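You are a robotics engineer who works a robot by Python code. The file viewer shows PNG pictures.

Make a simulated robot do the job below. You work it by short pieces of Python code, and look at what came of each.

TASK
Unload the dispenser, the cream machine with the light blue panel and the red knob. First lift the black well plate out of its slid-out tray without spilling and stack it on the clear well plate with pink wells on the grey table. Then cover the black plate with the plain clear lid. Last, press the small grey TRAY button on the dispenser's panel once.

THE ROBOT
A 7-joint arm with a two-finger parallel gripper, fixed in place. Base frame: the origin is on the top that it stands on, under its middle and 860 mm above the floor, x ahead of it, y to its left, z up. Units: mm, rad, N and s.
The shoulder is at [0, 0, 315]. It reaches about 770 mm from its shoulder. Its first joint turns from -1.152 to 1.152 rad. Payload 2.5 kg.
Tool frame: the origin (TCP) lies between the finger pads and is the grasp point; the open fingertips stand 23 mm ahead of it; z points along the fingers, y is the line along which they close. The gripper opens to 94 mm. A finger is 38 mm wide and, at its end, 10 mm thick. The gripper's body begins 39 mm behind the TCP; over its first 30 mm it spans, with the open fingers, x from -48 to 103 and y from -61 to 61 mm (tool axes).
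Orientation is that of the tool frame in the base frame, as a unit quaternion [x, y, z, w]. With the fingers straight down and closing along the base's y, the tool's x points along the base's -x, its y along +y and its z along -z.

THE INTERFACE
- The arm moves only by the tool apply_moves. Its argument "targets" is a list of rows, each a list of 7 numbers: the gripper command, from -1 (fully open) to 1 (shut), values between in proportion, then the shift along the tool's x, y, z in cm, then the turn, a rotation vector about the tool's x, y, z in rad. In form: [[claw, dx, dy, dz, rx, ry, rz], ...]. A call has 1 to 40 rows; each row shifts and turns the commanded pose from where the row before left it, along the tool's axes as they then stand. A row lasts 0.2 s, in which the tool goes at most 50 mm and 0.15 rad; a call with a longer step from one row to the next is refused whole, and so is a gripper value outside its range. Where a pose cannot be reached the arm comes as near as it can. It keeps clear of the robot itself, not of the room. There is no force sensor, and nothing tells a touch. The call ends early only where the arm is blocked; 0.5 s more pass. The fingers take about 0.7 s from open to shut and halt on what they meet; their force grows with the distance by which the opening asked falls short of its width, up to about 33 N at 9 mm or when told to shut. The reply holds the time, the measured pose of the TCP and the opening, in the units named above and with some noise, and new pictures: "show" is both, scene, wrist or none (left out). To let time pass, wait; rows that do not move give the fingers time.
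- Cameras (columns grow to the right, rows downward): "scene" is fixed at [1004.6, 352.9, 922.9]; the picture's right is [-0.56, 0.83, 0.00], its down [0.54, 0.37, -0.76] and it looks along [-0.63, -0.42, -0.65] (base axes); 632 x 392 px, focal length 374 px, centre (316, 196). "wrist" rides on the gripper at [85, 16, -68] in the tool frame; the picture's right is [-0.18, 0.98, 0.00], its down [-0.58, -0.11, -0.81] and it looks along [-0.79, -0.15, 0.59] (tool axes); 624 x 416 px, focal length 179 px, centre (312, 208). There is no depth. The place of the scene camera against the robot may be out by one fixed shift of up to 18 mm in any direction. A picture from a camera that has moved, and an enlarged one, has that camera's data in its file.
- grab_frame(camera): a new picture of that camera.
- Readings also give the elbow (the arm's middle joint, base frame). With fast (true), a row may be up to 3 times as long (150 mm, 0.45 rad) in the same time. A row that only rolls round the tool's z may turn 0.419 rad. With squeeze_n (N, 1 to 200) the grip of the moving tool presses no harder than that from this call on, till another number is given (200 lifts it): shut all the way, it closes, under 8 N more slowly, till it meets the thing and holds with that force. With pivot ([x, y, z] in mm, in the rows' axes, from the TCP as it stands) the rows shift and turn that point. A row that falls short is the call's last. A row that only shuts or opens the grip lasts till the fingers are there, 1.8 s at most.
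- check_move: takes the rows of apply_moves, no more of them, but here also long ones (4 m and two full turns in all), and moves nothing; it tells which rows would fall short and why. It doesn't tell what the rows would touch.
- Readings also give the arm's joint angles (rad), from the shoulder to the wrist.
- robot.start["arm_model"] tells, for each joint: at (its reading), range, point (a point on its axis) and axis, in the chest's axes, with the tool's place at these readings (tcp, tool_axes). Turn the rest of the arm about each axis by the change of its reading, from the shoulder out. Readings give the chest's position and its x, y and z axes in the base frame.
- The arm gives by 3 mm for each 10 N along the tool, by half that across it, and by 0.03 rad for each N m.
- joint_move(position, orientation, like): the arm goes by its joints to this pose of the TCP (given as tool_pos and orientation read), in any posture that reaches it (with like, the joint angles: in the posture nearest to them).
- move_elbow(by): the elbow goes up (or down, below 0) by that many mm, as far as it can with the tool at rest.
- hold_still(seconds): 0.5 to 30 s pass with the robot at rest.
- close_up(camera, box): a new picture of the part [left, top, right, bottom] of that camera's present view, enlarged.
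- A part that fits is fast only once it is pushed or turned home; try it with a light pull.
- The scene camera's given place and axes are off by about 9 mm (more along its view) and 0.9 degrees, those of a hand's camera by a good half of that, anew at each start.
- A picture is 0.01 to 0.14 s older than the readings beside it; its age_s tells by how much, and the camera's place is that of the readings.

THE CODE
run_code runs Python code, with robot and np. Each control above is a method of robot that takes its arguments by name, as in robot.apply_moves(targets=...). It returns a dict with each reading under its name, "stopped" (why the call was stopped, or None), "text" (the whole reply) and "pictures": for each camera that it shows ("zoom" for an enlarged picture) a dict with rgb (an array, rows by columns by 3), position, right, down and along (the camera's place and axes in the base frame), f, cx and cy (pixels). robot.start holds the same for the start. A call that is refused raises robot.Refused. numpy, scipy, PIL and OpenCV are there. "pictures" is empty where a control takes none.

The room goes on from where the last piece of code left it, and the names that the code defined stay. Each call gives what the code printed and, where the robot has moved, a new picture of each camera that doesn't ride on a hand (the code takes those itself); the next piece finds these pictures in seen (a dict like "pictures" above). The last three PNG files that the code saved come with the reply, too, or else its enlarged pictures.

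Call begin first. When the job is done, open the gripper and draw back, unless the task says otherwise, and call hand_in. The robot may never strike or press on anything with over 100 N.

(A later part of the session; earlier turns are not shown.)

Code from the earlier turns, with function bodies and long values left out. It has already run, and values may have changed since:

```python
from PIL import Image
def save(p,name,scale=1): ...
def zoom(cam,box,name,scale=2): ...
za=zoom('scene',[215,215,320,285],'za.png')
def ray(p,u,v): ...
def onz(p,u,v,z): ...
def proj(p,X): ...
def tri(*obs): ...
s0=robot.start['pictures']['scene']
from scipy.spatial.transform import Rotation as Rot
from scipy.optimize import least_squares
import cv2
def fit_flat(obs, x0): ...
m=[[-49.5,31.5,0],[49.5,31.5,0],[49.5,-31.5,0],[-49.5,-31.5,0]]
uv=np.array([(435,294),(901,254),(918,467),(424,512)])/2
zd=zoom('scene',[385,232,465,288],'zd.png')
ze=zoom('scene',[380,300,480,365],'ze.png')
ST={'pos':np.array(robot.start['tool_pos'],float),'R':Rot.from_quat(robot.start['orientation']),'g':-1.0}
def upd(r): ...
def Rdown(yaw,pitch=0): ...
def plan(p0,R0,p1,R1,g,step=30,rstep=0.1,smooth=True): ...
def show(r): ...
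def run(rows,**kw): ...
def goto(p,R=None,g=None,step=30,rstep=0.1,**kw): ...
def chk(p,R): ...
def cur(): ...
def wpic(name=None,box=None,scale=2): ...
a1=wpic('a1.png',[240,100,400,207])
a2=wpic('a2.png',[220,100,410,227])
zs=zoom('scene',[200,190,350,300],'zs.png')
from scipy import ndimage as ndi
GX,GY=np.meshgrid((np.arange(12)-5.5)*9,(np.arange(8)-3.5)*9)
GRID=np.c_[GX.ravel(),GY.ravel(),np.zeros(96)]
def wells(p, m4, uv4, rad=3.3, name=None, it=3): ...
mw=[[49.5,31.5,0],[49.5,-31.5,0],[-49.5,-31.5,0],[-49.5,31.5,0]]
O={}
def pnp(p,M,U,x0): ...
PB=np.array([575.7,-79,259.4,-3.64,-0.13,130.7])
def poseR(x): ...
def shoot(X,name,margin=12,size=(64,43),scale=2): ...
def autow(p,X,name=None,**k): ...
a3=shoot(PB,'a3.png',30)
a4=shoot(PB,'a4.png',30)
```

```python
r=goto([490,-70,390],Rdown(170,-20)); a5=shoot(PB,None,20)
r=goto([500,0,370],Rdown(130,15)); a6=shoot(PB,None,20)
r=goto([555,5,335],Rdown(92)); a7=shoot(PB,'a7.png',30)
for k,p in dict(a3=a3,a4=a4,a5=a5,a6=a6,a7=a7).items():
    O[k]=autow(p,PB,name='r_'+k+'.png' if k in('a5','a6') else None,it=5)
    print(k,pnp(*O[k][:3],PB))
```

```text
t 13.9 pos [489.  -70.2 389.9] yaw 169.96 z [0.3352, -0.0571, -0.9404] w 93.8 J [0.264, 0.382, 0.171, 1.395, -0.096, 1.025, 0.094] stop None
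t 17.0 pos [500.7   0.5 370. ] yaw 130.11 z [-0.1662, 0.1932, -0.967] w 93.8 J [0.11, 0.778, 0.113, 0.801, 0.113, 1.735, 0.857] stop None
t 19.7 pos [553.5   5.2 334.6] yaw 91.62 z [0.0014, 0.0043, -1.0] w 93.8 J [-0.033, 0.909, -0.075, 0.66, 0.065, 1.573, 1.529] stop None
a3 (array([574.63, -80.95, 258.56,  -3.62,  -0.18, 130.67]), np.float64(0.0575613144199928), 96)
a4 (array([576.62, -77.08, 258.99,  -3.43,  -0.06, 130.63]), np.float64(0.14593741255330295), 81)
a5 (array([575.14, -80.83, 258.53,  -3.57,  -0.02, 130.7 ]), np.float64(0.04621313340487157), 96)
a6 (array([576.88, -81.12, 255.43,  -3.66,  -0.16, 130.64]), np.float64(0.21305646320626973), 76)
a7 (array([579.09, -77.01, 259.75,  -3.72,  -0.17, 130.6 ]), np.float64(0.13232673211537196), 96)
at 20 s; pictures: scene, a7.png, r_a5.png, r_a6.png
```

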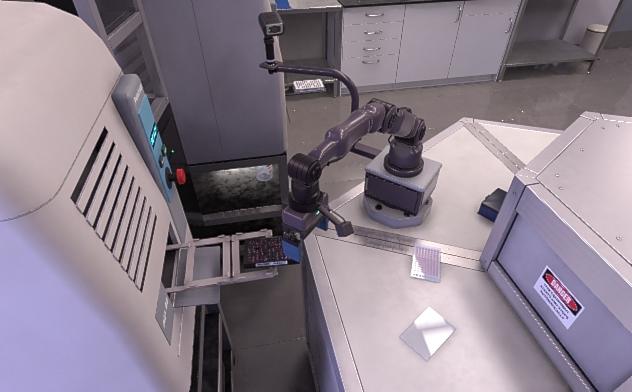

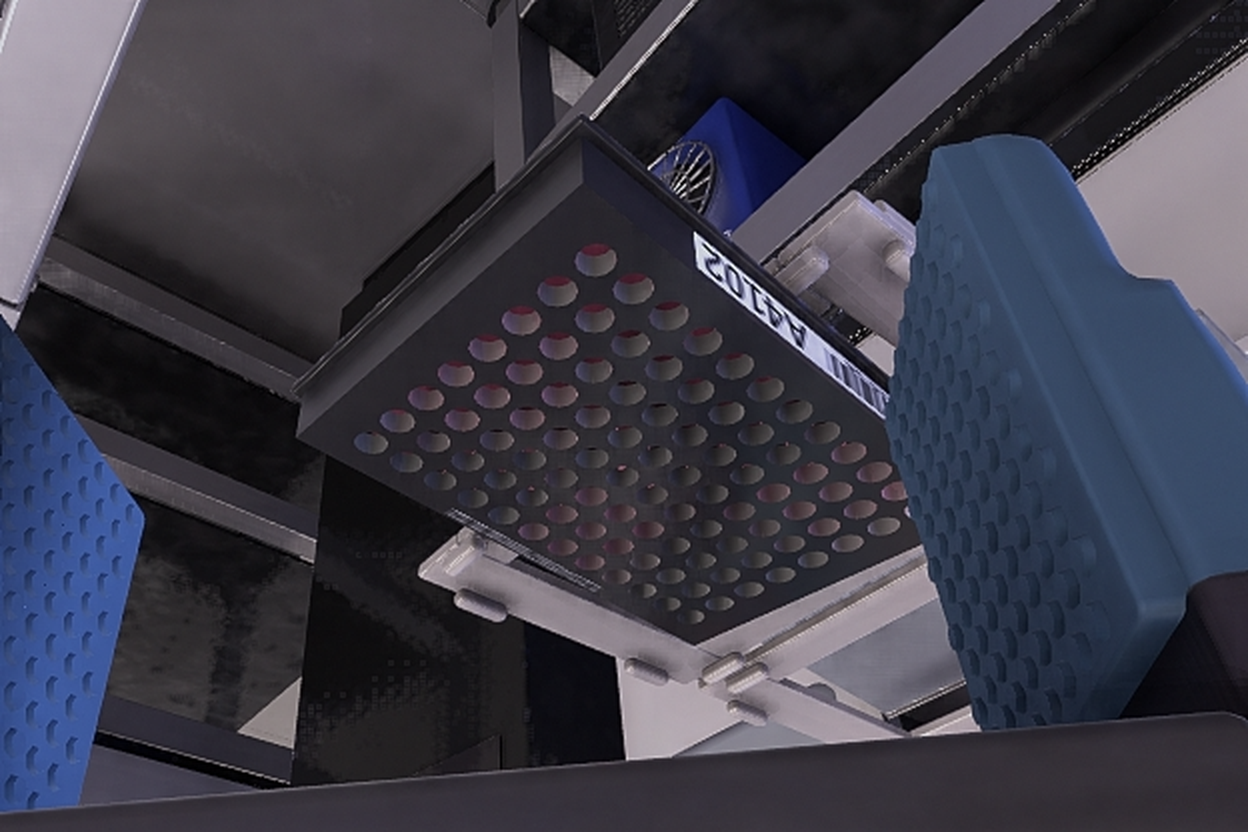

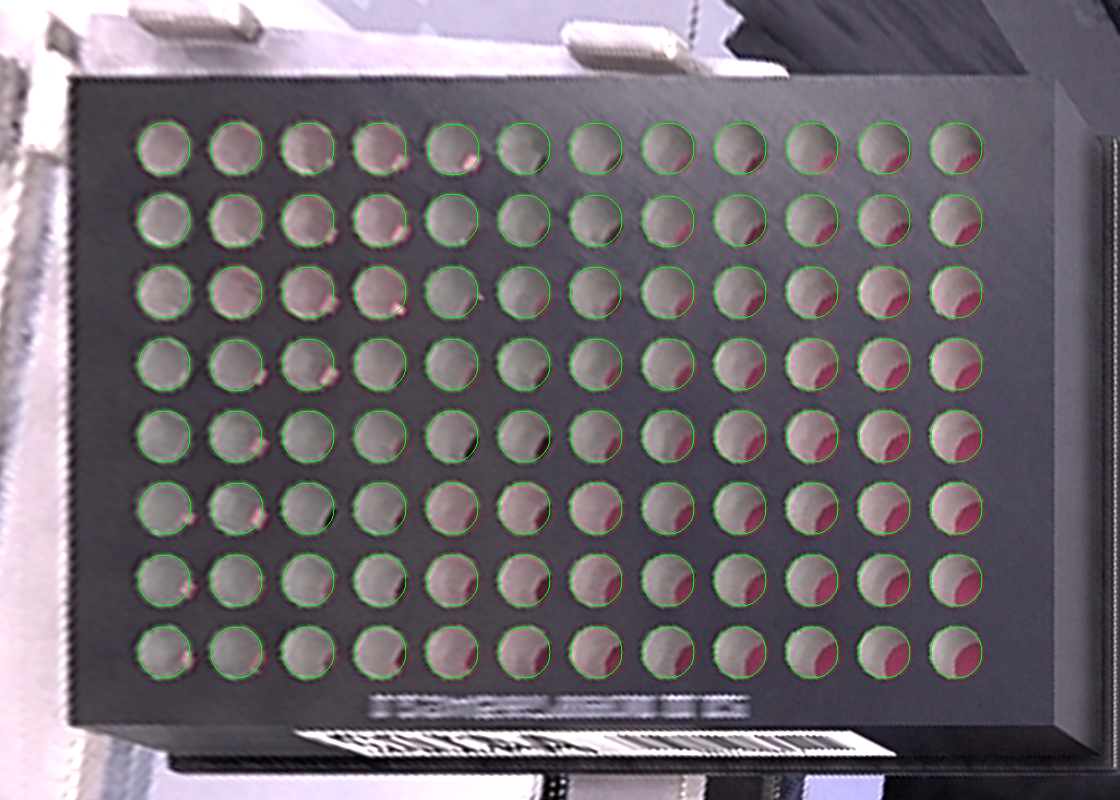

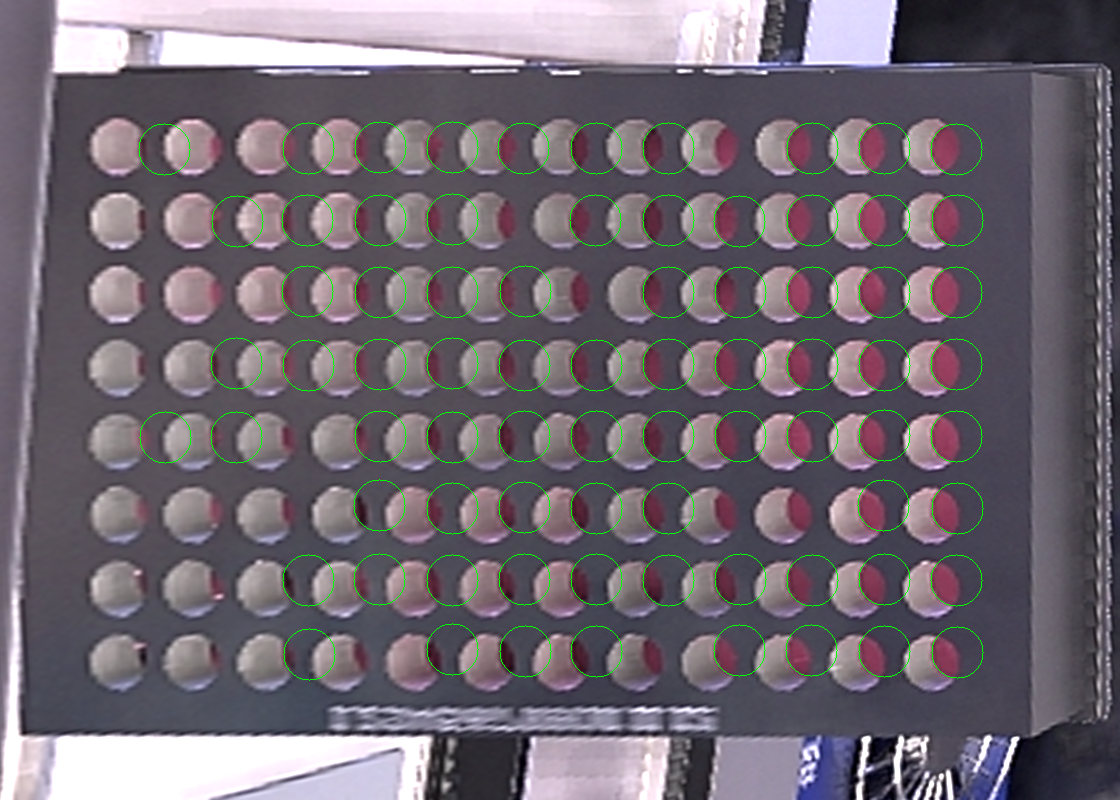

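```python
H=O['a6'][3]
q=np.array([(930,655),(930,147),(117,147),(116,662)])/8-[70,50]
O['a6']=(a6,)+wells(a6,mw,cv2.perspectiveTransform(q[None],H)[0],name='r_a6.png')
O['a4']=(a4,)+wells(a4,mw,np.array([(895,275),(892,523),(418,578),(317,360)])/2,name='r_a4.png')
O['a7']=(a7,)+wells(a7,[[49.5,31.5,0],[49.5,-31.5,0],[-49.5,-22.5+9,0],[-49.5,31.5,0]],np.array([(370,443),(595,260),(883,526),(692,617)])/2,name='r_a7.png')
for k in O: print(k,pnp(*O[k][:3],PB))
def corr(p,c):
    # correction in the camera's own frame: shift c[:3] mm, turn c[3:6] deg, focal scale c[6]
    Rc=np.c_[p['right'],p['down'],p['along']]; Rc=Rot.from_matrix(Rc).as_matrix()
    Rn=Rc@Rot.from_rotvec(np.radians(c[3:6])).as_matrix()
    q=dict(p);q.update(position=np.array(p['position'])+Rc@c[:3],right=Rn[:,0],down=Rn[:,1],along=Rn[:,2]);return q
keys=['a1','a2','a3','a4','a5','a6','a7']
def solve(keys):
    def res(x):
        out=[]
        for i,k in enumerate(keys):
            p,M,U,_=O[k];e=x[12+6*i:18+6*i]
            out.append((proj(corr(corr(p,x[6:12]),e),poseR(x).apply(M)+x[:3])-U).ravel()/0.3)
            out.append(e/np.array([.4,.4,.4,.08,.08,.08]))
        out.append(x[6:12]/np.array([5,5,5,.6,.6,.6]))
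        return np.concatenate(out)
    s=least_squares(res,np.r_[PB,np.zeros(6+6*len(keys))]);cov=np.linalg.inv(s.jac.T@s.jac)
    print(s.x[:6],s.x[6:12],np.sqrt(np.diag(cov))[:12]);print(s.x[12:].reshape(-1,6));return s.x
xs=solve(keys)
```

```text
a1 (array([575.79, -78.43, 259.38,  -3.65,  -0.13, 130.74]), np.float64(0.00849802675901973), 96)
a2 (array([575.56, -79.39, 259.39,  -3.63,  -0.13, 130.68]), np.float64(0.04124256887821435), 96)
za (array([585.19, -56.82, 265.55,  -3.97,  -0.51, 130.29]), np.float64(0.07826662974162472), 96)
a3 (array([574.63, -80.95, 258.56,  -3.62,  -0.18, 130.67]), np.float64(0.0575613144199928), 96)
a4 (array([576.39, -83.28, 258.48,  -3.55,  -0.04, 130.66]), np.float64(0.07130826141807017), 96)
a5 (array([575.14, -80.83, 258.53,  -3.57,  -0.02, 130.7 ]), np.float64(0.04621313340487157), 96)
a6 (array([576.74, -81.45, 260.29,  -3.72,  -0.06, 130.68]), np.float64(0.028534857363947196), 96)
a7 (array([579.13, -77.24, 259.57,  -3.6 ,  -0.31, 130.56]), np.float64(0.17551778856202457), 87)
[578.64 -81.17 255.99  -3.7   -0.12 130.48] [ 1.37 -0.96  4.39 -0.03 -0.1   0.18] [0.29 0.29 1.   0.05 0.06 0.21 0.66 0.83 0.62 0.06 0.17 0.13]
[[ 0.25  0.35  0.61  0.02 -0.05  0.03]
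 [ 0.72 -0.    0.07  0.03  0.01  0.01]
 [-0.11  0.73  0.2  -0.08 -0.01 -0.03]
 [-0.29  0.18 -0.54 -0.09  0.01 -0.  ]
 [-0.36 -0.47 -0.38  0.05 -0.06  0.02]
 [ 1.02 -0.95 -0.72  0.1   0.02 -0.02]
 [-1.22  0.16  0.79 -0.02  0.08 -0.01]]
at 20 s; pictures: r_a6.png, r_a4.png, r_a7.png
```

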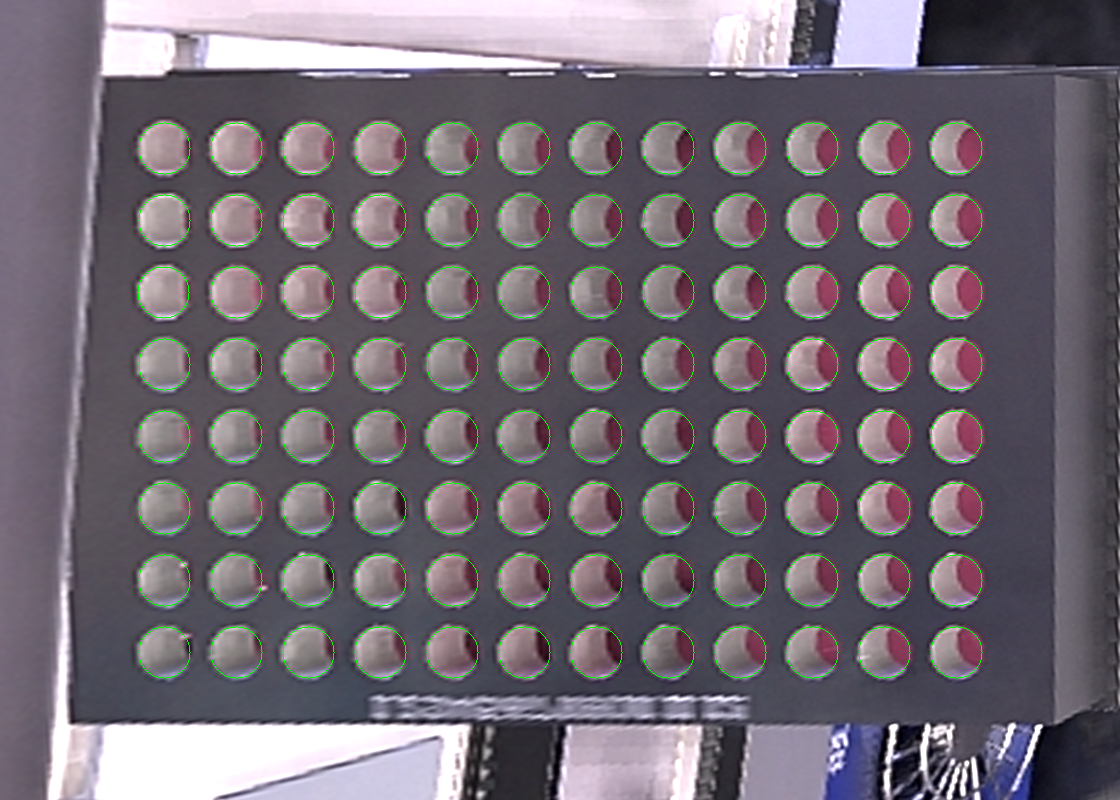

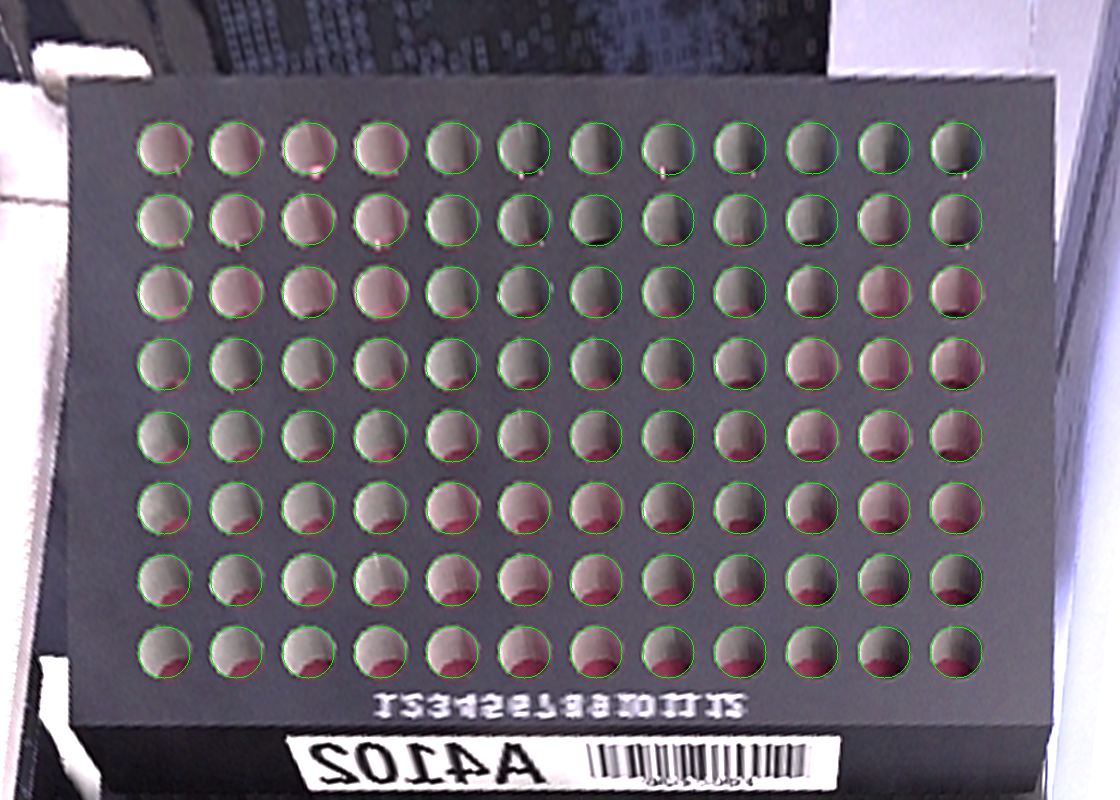

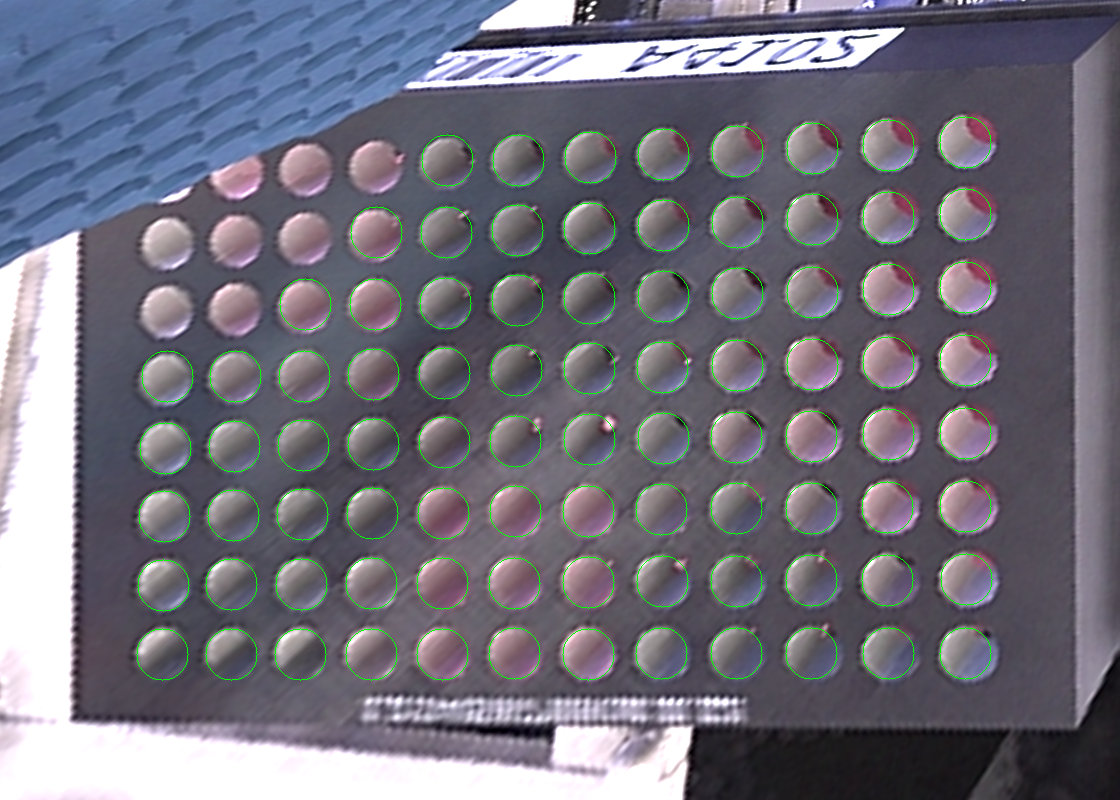

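```python
O['a7']=(a7,)+wells(a7,mw,cv2.perspectiveTransform(np.array(mw,float)[None,:,:2],O['a7'][3])[0],it=4)
xs=solve(keys);CW=xs[6:12].copy();PB=xs[:6].copy()
r=goto([520,-13,335],Rdown(130.5))
L=[]
for i in range(6):
    r=robot.apply_moves(targets=[[-1,0,0,0,0,0,0]],show='wrist');upd(r);p=r['pictures']['wrist']
    Ri=ST['R'].inv()
    print(r['tool_pos'],r['orientation'],p['position'],Ri.apply(p['position']-ST['pos']),Ri.apply(p['right']).round(4).tolist(),Ri.apply(p['along']).round(4).tolist())
    L.append((Ri.apply(p['position']-ST['pos']),(Ri*Rot.from_matrix(np.c_[p['right'],p['down'],p['along']])).as_quat()))
CT_p=np.mean([l[0] for l in L],0);CT_R=Rot.from_quat([l[1] for l in L]).mean().as_matrix()
def toolcam(p,c=None):
    q=dict(p);q.update(position=CT_p,right=CT_R[:,0],down=CT_R[:,1],along=CT_R[:,2]);return corr(q,CW if c is None else c)
from PIL import ImageDraw
def overlay(p,polys,name,scale=2,gain=1,colors=None,close=True):
    im=Image.fromarray(np.clip(np.asarray(p['rgb'])*float(gain),0,255).astype(np.uint8));im=im.resize((int(im.width*scale),int(im.height*scale)),Image.LANCZOS);d=ImageDraw.Draw(im)
    for i,P in enumerate(polys):
        u=[tuple(x) for x in proj(p,np.array(P,float))*scale]
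        d.line(u+(u[:1] if close else []),fill=(colors[i] if colors else (0,255,0)),width=1)
    im.save(name)
f1=wpic(None,[160,115,300,260]);f2=wpic(None,[350,115,490,260])
fp=[[[-19,s*46.9,23],[19,s*46.9,23],[19,s*46.9,-23],[-19,s*46.9,-23]] for s in(-1,1)]
overlay(toolcam(f1),fp,'f1.png',2,1.5);overlay(toolcam(f2),fp,'f2.png',2,1.5)
```

```text
[578.69 -81.08 255.94  -3.7   -0.07 130.5 ] [ 1.52 -1.15  4.42 -0.06 -0.12  0.15] [0.29 0.29 1.   0.05 0.06 0.21 0.66 0.83 0.62 0.06 0.17 0.13]
[[ 0.19  0.28  0.51  0.01 -0.04  0.05]
 [ 0.64 -0.05  0.    0.02  0.03  0.03]
 [-0.12  0.75  0.21 -0.08 -0.01 -0.03]
 [-0.31  0.32 -0.47 -0.08  0.01 -0.01]
 [-0.37 -0.48 -0.44  0.05 -0.05  0.02]
 [ 0.96 -1.01 -0.75  0.09  0.03  0.  ]
 [-0.99  0.19  0.96 -0.01  0.03 -0.06]]
t 22.1 pos [521.6 -13.7 334.6] yaw 130.97 z [0.0007, 0.0063, -1.0] w 93.8 J [0.068, 0.735, 0.079, 0.974, -0.049, 1.435, 0.857] stop None
[521.5, -13.7, 334.6] [0.415, 0.91, 0.002, -0.001] [479.1  60.6 402.8] [ 84.14  16.89 -67.86] [-0.1877, 0.9822, -0.0017] [-0.7934, -0.1506, 0.5897]
[521.5, -13.7, 334.6] [0.415, 0.91, 0.002, -0.001] [479.1  60.7 402.8] [ 84.21  16.96 -67.86] [-0.1882, 0.9822, -0.0014] [-0.7933, -0.1512, 0.5898]
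[521.6, -13.6, 334.5] [0.415, 0.91, 0.002, -0.001] [479.2  60.7 402.7] [ 84.14  16.89 -67.86] [-0.1884, 0.9821, -0.0013] [-0.7933, -0.1514, 0.5898]
[521.6, -13.7, 334.5] [0.416, 0.909, 0.002, -0.001] [479.2  60.7 402.7] [ 84.26  16.74 -67.86] [-0.1858, 0.9826, -0.0013] [-0.7936, -0.1494, 0.5898]
[521.6, -13.7, 334.5] [0.416, 0.909, 0.002, -0.001] [479.2  60.7 402.7] [ 84.26  16.74 -67.86] [-0.1858, 0.9826, -0.0013] [-0.7937, -0.1493, 0.5898]
[521.6, -13.6, 334.5] [0.416, 0.909, 0.002, -0.001] [479.2  60.7 402.7] [ 84.18  16.67 -67.86] [-0.1858, 0.9826, -0.0013] [-0.7936, -0.1492, 0.5898]
at 24 s; pictures: scene, f1.png, f2.png
```

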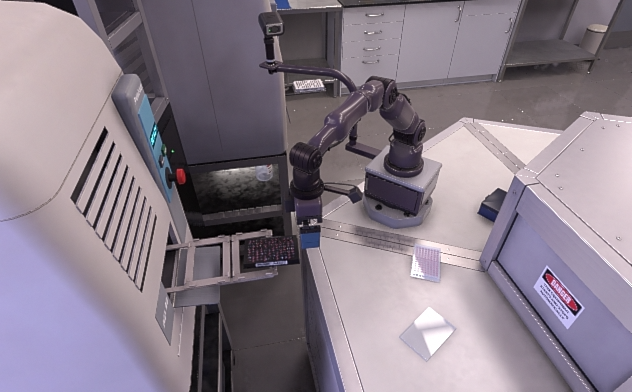

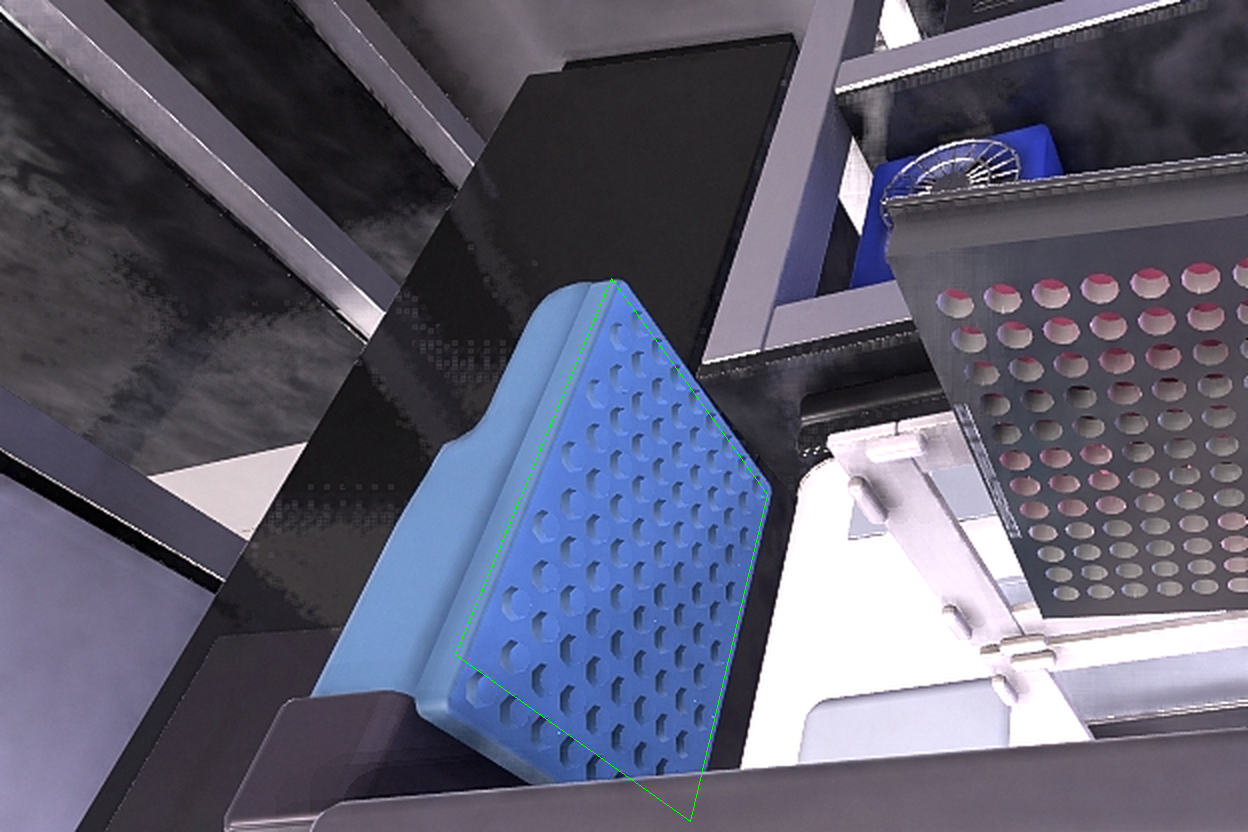

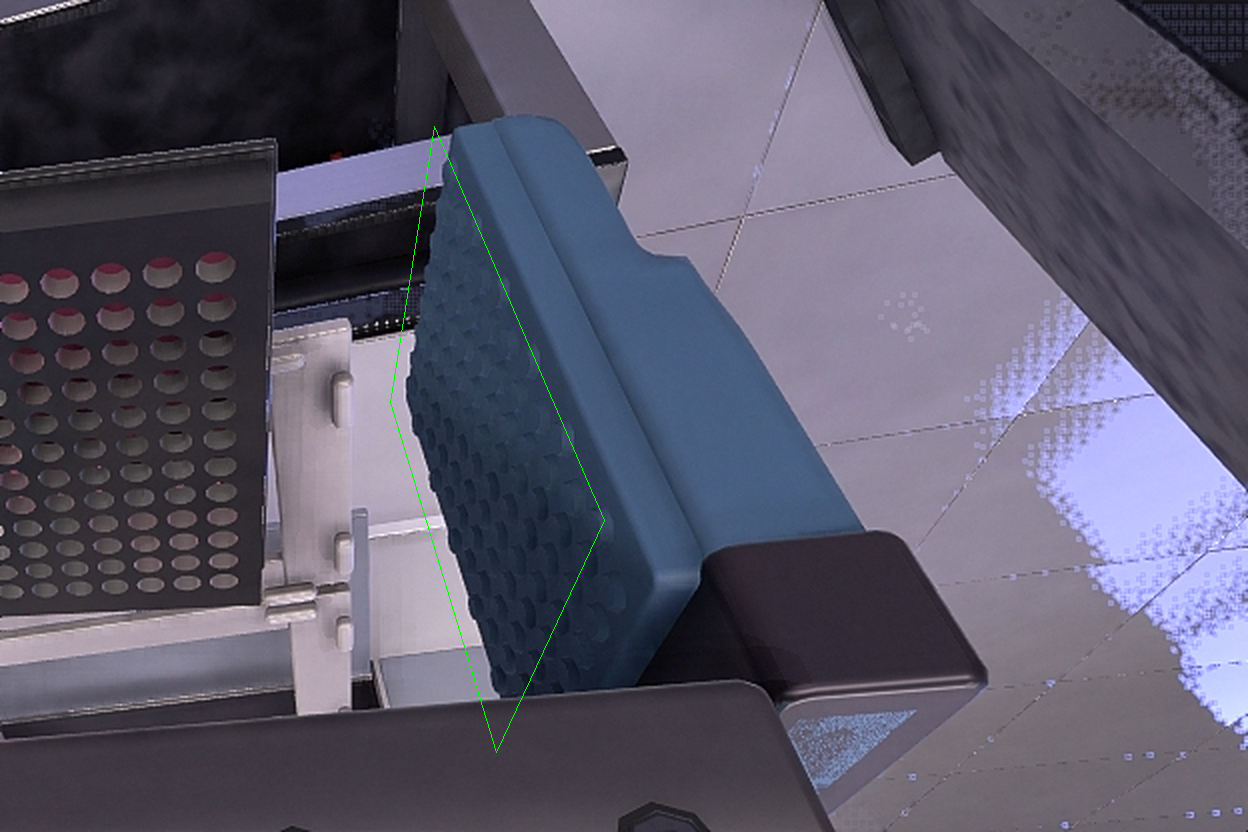

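```python
for k in keys:
    p=O[k][0];Ri=p['tR'].inv()
    Rc=Ri*Rot.from_matrix(np.c_[p['right'],p['down'],p['along']])
    print(k,Ri.apply(p['position']-p['tpos']),np.degrees((Rc*Rot.from_matrix(CT_R).inv()).as_rotvec()))
def fromtool(p):
    q=dict(p);Rm=p['tR'].as_matrix()@CT_R
    q.update(position=p['tpos']+p['tR'].apply(CT_p),right=Rm[:,0],down=Rm[:,1],along=Rm[:,2]);return q
for k in keys: O['t'+k]=(fromtool(O[k][0]),)+O[k][1:]
xt=solve(['t'+k for k in keys])
print(r['text'])
```

```text
a1 [ 85.99  15.98 -67.99] [ 0.24  0.28 -0.19]
a2 [ 84.63  15.21 -67.94] [ 0.15  0.19 -0.14]
a3 [ 85.26  16.15 -67.85] [-0.02  0.23 -0.15]
a4 [ 84.4   15.54 -66.97] [-0.01  0.02 -0.13]
a5 [ 84.97  16.75 -67.8 ] [ 0.05  0.13 -0.26]
a6 [ 83.57  14.69 -68.19] [-0.01 -0.03 -0.13]
a7 [ 86.25  17.04 -69.21] [ 0.03  0.2  -0.16]
[578.31 -81.73 258.64  -3.66   0.02 130.61] [-0.34  0.59  2.35  0.    0.04 -0.11] [0.29 0.29 1.   0.05 0.06 0.21 0.65 0.83 0.61 0.06 0.17 0.13]
[[-0.18 -0.31 -0.13  0.08 -0.1  -0.09]
 [-0.07  0.23  0.59  0.02 -0.05 -0.03]
 [ 0.05  0.27 -0.21  0.01 -0.01 -0.01]
 [-0.23 -0.1   0.02 -0.07  0.    0.03]
 [ 0.44 -0.36  0.02  0.04  0.08 -0.01]
 [ 0.07 -0.18  0.02 -0.08 -0.02  0.07]
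 [-0.08  0.46 -0.3  -0.    0.1   0.03]]
t: 23.8
tool_pos: [521.6, -13.6, 334.5]
orientation: [0.416, 0.909, 0.002, -0.001]
grip_width: 93.8
joint angles: [0.068, 0.735, 0.079, 0.974, -0.049, 1.436, 0.857]
elbow: [217.6, -12.5, 519.6]
joints allow a turn about the tool's z of: [2.269, -4.189]
chest position: [0.0, -0.0, 315.0]
chest axes: [[1.0, 0.0, 0.0], [0.0, 1.0, 0.0], [0.0, 0.0, 1.0]]
at 24 s; pictures: none, as the robot has not moved
```

```python
CW=xt[6:12].copy();PB=xt[:6].copy()
def W(p): return corr(fromtool(p),CW)
overlay(toolcam(f1),fp,'f1.png',2,1.5);overlay(toolcam(f2),fp,'f2.png',2,1.5)
def inB(X): return poseR(PB).inv().apply(X-PB[:3])
for nm,obs in {'left end tab':[(a1,337,493),(a2,365,545),(a3,353,322),(a4,560,125)],
 'left outer corner':[(a1,260,492),(a2,291,540),(a3,285,272),(a4,544,8)],
 'right outer corner':[(a1,958,330),(a2,995,393),(a7,420,573)],
 'right side tab':[(a1,955,425),(a2,989,485),(a3,737,542),(a7,480,608)],
 'left side tab':[(a1,300,570),(a2,335,612),(a3,262,348),(a4,428,70)],
 'bar inner left':[(a3,338,357),(a4,485,138)],
 }.items():
    X,e=tri(*[(W(p),u/2,v/2) for p,u,v in obs]);print(nm,X,inB(X),e)
```

```text
left end tab [ 531.71 -122.08  243.99] [ -0.29  62.45 -10.68] [array([-1.7, -1. ]), array([1.3, 0.9]), array([ 0.4, -0.1]), array([-0.6,  0.2])]
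left outer corner [ 518.62 -132.6   239.86] [  0.25  79.46 -13.74] [array([-1.7, -1.8]), array([0.5, 0.9]), array([ 0.4, -0.4]), array([-1.9,  1.8])]
right outer corner [549.15  12.67 343.13] [ 90.62 -44.64  81.84] [array([-16.7, -25.1]), array([18.5, 50.5]), array([ -5.7, -15.4])]
right side tab [565.66 -25.18 312.47] [ 51.15 -30.59  52.  ] [array([-80.6,   1.7]), array([-72.3,  40.4]), array([77.1, 24.6]), array([ 56.8, -44.5])]
left side tab [ 532.6  -144.22  244.77] [-17.68  76.11  -9.04] [array([-0.8, -1.7]), array([0.3, 0.8]), array([0.1, 0.6]), array([-0.6,  0.2])]
bar inner left [ 541.51 -130.24  241.23] [-12.86  60.5  -13.58] [array([-0.2, -0.4]), array([-0.2,  0.6])]
at 24 s; pictures: f1.png, f2.png
```

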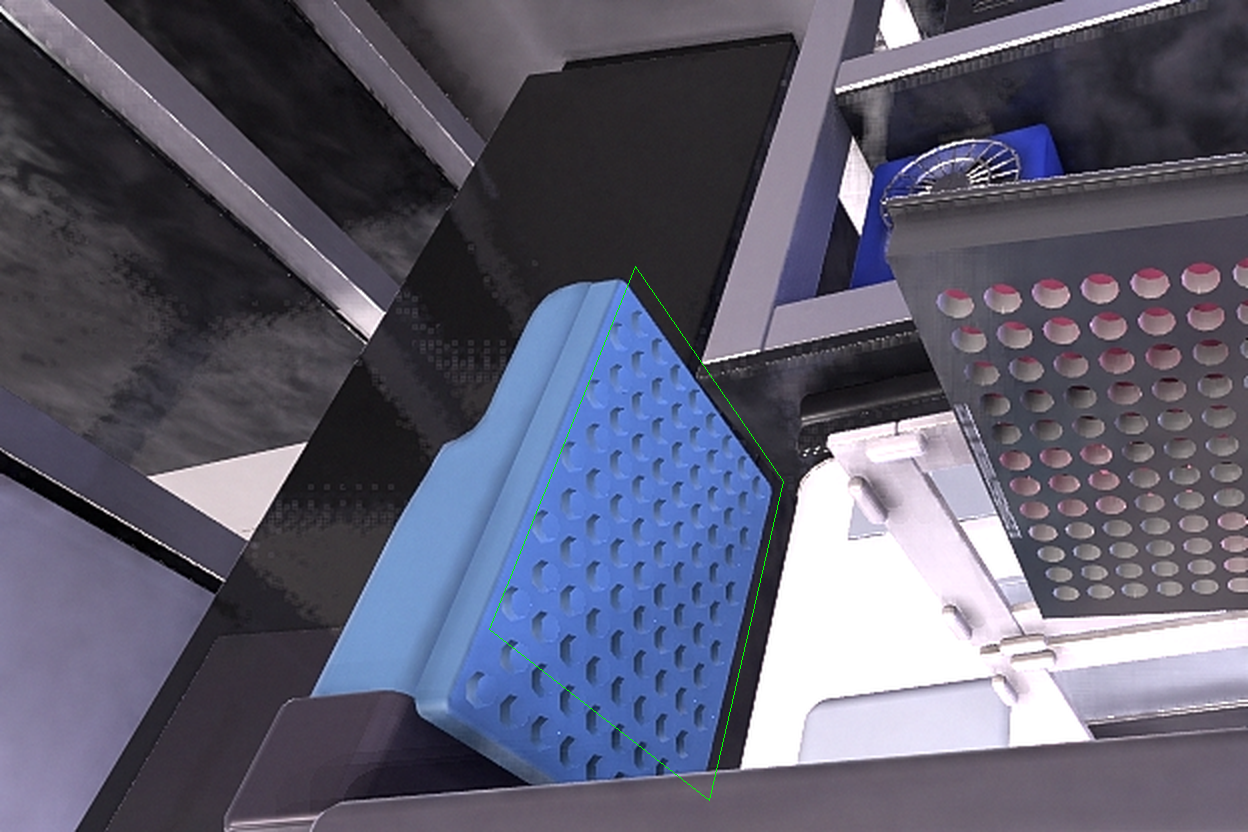

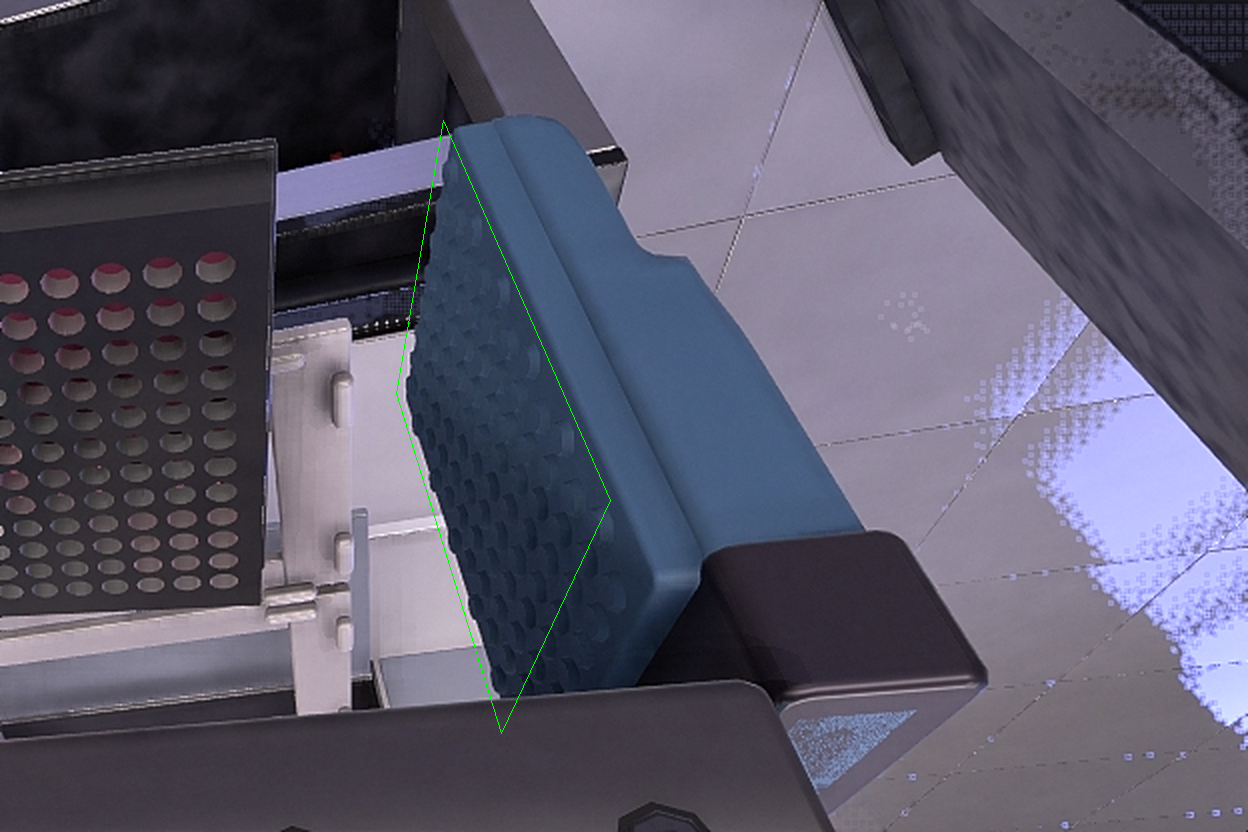

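```python
def resS(c):
    p,M,U,_=O['za']
    return np.r_[(proj(corr(p,c),poseR(PB).apply(M)+PB[:3])-U).ravel()/0.5,c/np.array([12,12,15,.6,.6,.6]),(proj(corr(zs,c),np.array([529.1,-20.9,343.6])+Rdown(130).apply([0,57,23]))-np.array([848,399])/2)/5]
CS=least_squares(resS,np.zeros(6)).x;print(CS)
S0=corr(s0,CS)
for nm,(u,v) in dict(cab0=(480,265),cab1=(585,390),tabl0=(300,224),tabl1=(343,390),base0=(368,218),base1=(400,228),base2=(428,215)).items(): print(nm,onz(S0,u,v,0))
Zd=corr(zd,CS);Ze=corr(ze,CS)
print(fit_flat([(Zd,[[61.5,-40.5,14.35],[61.5,40.5,14.35],[-63.9,42.7,0],[-63.9,-42.7,0]],np.array([(855,229),(490,160),(429,624),(837,708)])/2)],[180,200,0,3.4]))
print(fit_flat([(Ze,[[63.9,-42.7,0],[63.9,42.7,0],[-63.9,42.7,0],[-63.9,-42.7,0]],np.array([(951,339),(619,81),(261,436),(595,728)])/2)],[400,290,0,2.9]))
chk([260,140,250],Rdown(198));chk([160,190,110],Rdown(198));
```

```text
[-7.14 -3.53 20.07  0.24 -0.61  0.21]
cab0 [105.2  329.83   0.  ]
cab1 [341.79 637.75   0.  ]
tabl0 [ 269.67 -236.78    0.  ]
tabl1 [657.61 172.57   0.  ]
base0 [112.29 -55.73   0.  ]
base1 [95.13 58.3   0.  ]
base2 [-19.24 113.09   0.  ]
(array([187.43, 189.22,  -4.48,   3.47]), np.float64(198.98395632261352), np.float64(0.40825227636935746))
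(array([418.16, 282.67,  17.35,   2.9 ]), np.float64(166.07318388951984), np.float64(0.44418872414213584))
every row is in reach
every row is in reach
at 24 s; pictures: scene
```

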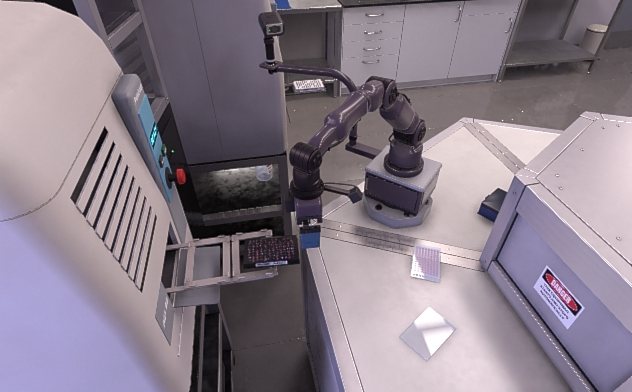

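```python
r=goto([440,150,335],Rdown(150),step=45)
r=goto([380,285,120],Rdown(166),step=45)
PL=np.array([414,282,9,0,0,166.])
l1=shoot(PL,'l1.png',20)
r=goto([392,285,65],Rdown(166),step=45)
l2=shoot(PL,'l2.png',20)
r=goto([395,240,80],Rdown(225),step=45,rstep=.14)
l3=shoot(PL,'l3.png',20)
```

```text
t 25.7 pos [440.3 149.4 336. ] yaw 149.87 z [-0.001, -0.0039, -1.0] w 93.8 J [-0.206, 0.511, 0.185, 1.349, -0.096, 1.293, 0.918] stop None
t 27.9 pos [380.2 284.5 119.9] yaw 165.98 z [0.0025, 0.0037, -1.0] w 93.8 J [-0.483, 0.883, 0.23, 1.506, -0.253, 0.778, 1.058] stop None
t 28.8 pos [391.2 285.4  64.7] yaw 165.86 z [-0.0012, -0.0099, -0.9999] w 93.8 J [-0.506, 1.04, 0.197, 1.408, -0.267, 0.728, 1.056] stop None
t 31.5 pos [395.7 239.4  78. ] yaw -134.82 z [-0.0034, 0.0029, -1.0] w 93.8 J [-0.251, 0.988, 0.421, 1.552, -0.534, 0.719, 0.122] stop None
at 32 s; pictures: scene, l1.png, l2.png, l3.png
```

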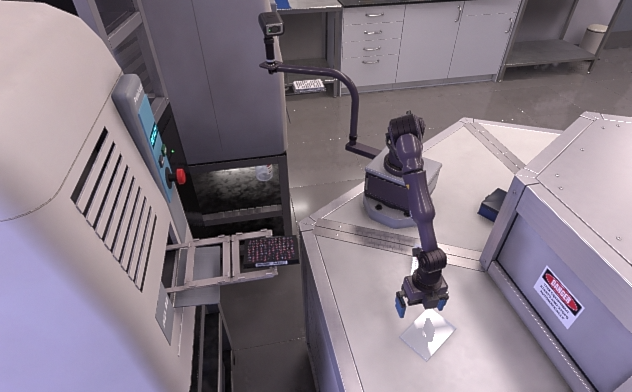

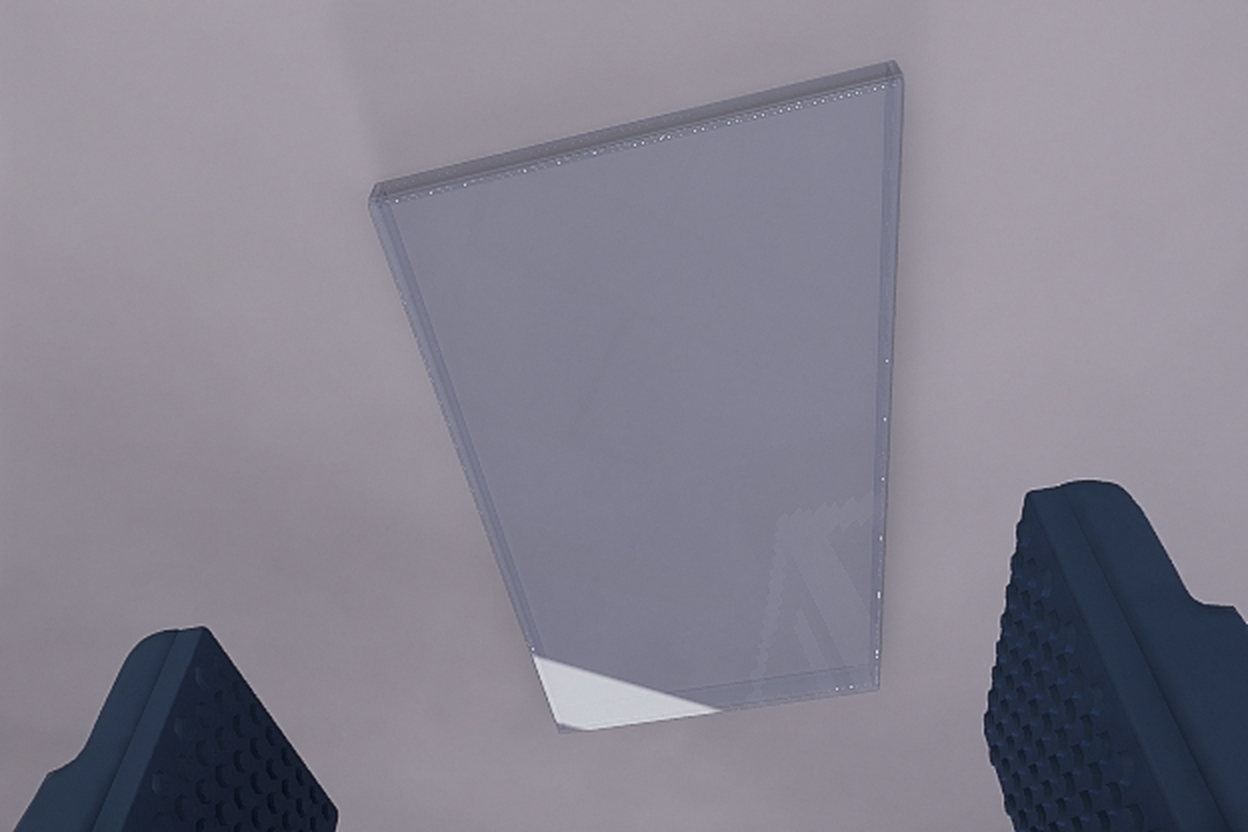

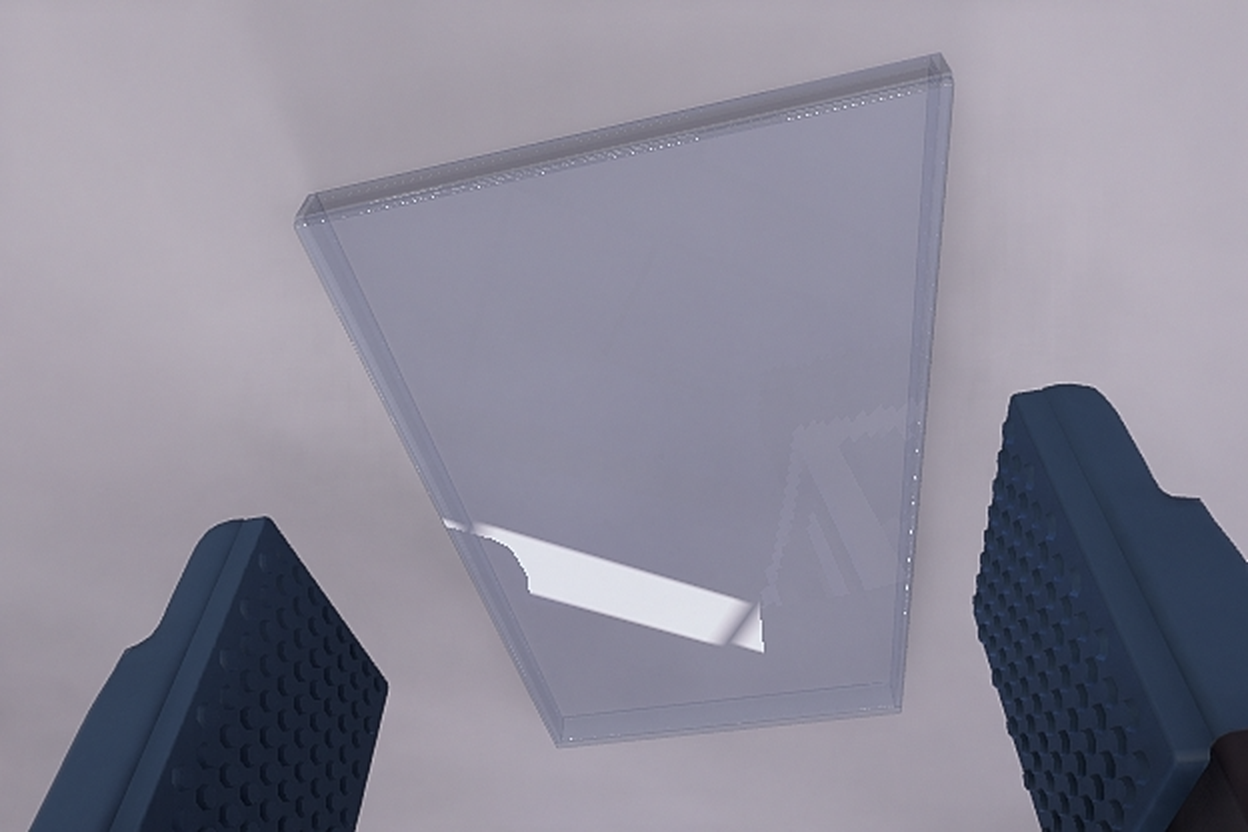

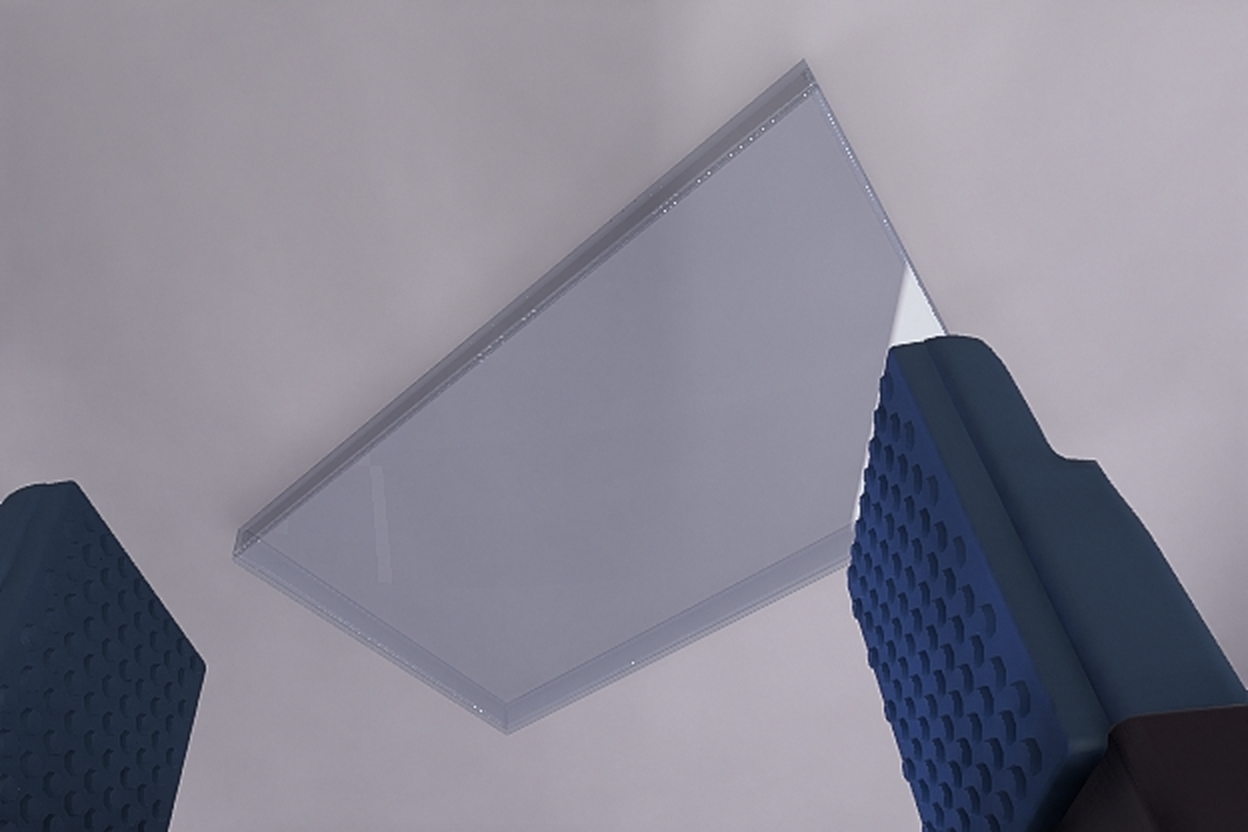

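```python
def fitbox(obs,x0,d0,fixd=False,tilt=False):
    def res(x):
        X=np.r_[x[:3],(x[7:9] if tilt else (0,0)),x[3]];d=np.array(d0) if fixd else x[4:7]
        out=[(proj(p,poseR(X).apply(np.array(s)*[d[0]/2,d[1]/2,d[2]])+X[:3])-np.array(uv)/2) for p,s,uv in obs]
        return np.r_[np.concatenate(out),1e-3*(x[4:]-np.r_[d0,0,0])]
    s=least_squares(res,np.r_[x0[:3],x0[5],d0,0,0]);print(s.x,'rms',np.sqrt(np.mean(s.fun**2)));return np.r_[s.x[:3],s.x[7:9],s.x[3]],s.x[4:7]
S6=[(1,1,0),(1,-1,0),(-1,-1,0),(-1,1,0),(1,1,-1),(1,-1,-1)]
obsL=[(W(l1),s,u) for s,u in zip(S6,[(368,207),(904,78),(879,690),(559,734),(376,183),(895,60)])]
obsL+=[(W(l2),s,u) for s,u in zip(S6,[(294,225),(954,80),(901,712),(557,748),(308,194),(941,53)])]
obsL+=[(W(l3),s,u) for s,u in zip([(1,1,0),(-1,1,0),(1,-1,0),(1,1,-1),(-1,1,-1)],[(232,556),(818,85),(507,736),(238,530),(804,59)])]
PL,DL=fitbox(obsL,PL,[127.8,85.5,9])
PP=np.array([187,189,12,0,0,199.])
r=goto([330,230,130],Rdown(215),step=45)
r=goto([175,185,130],Rdown(199),step=40)
p1=shoot(PP,'p1.png',15)
```

```text
[402.88 289.34   4.19 168.09  25.47  89.64  67.85   0.     0.  ] rms 98.48068269846337
t 32.6 pos [329.8 229.4 130.4] yaw -144.83 z [0.0019, 0.0006, -1.0] w 93.8 J [-0.265, 0.721, 0.433, 1.864, -0.471, 0.658, 0.37] stop None
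t 34.4 pos [174.8 186.7 129.4] yaw -161.00 z [0.0033, 0.0046, -1.0] w 93.8 J [-0.531, 0.422, 0.305, 2.449, -0.417, 0.307, 0.88] stop None
at 34 s; pictures: scene, p1.png
```

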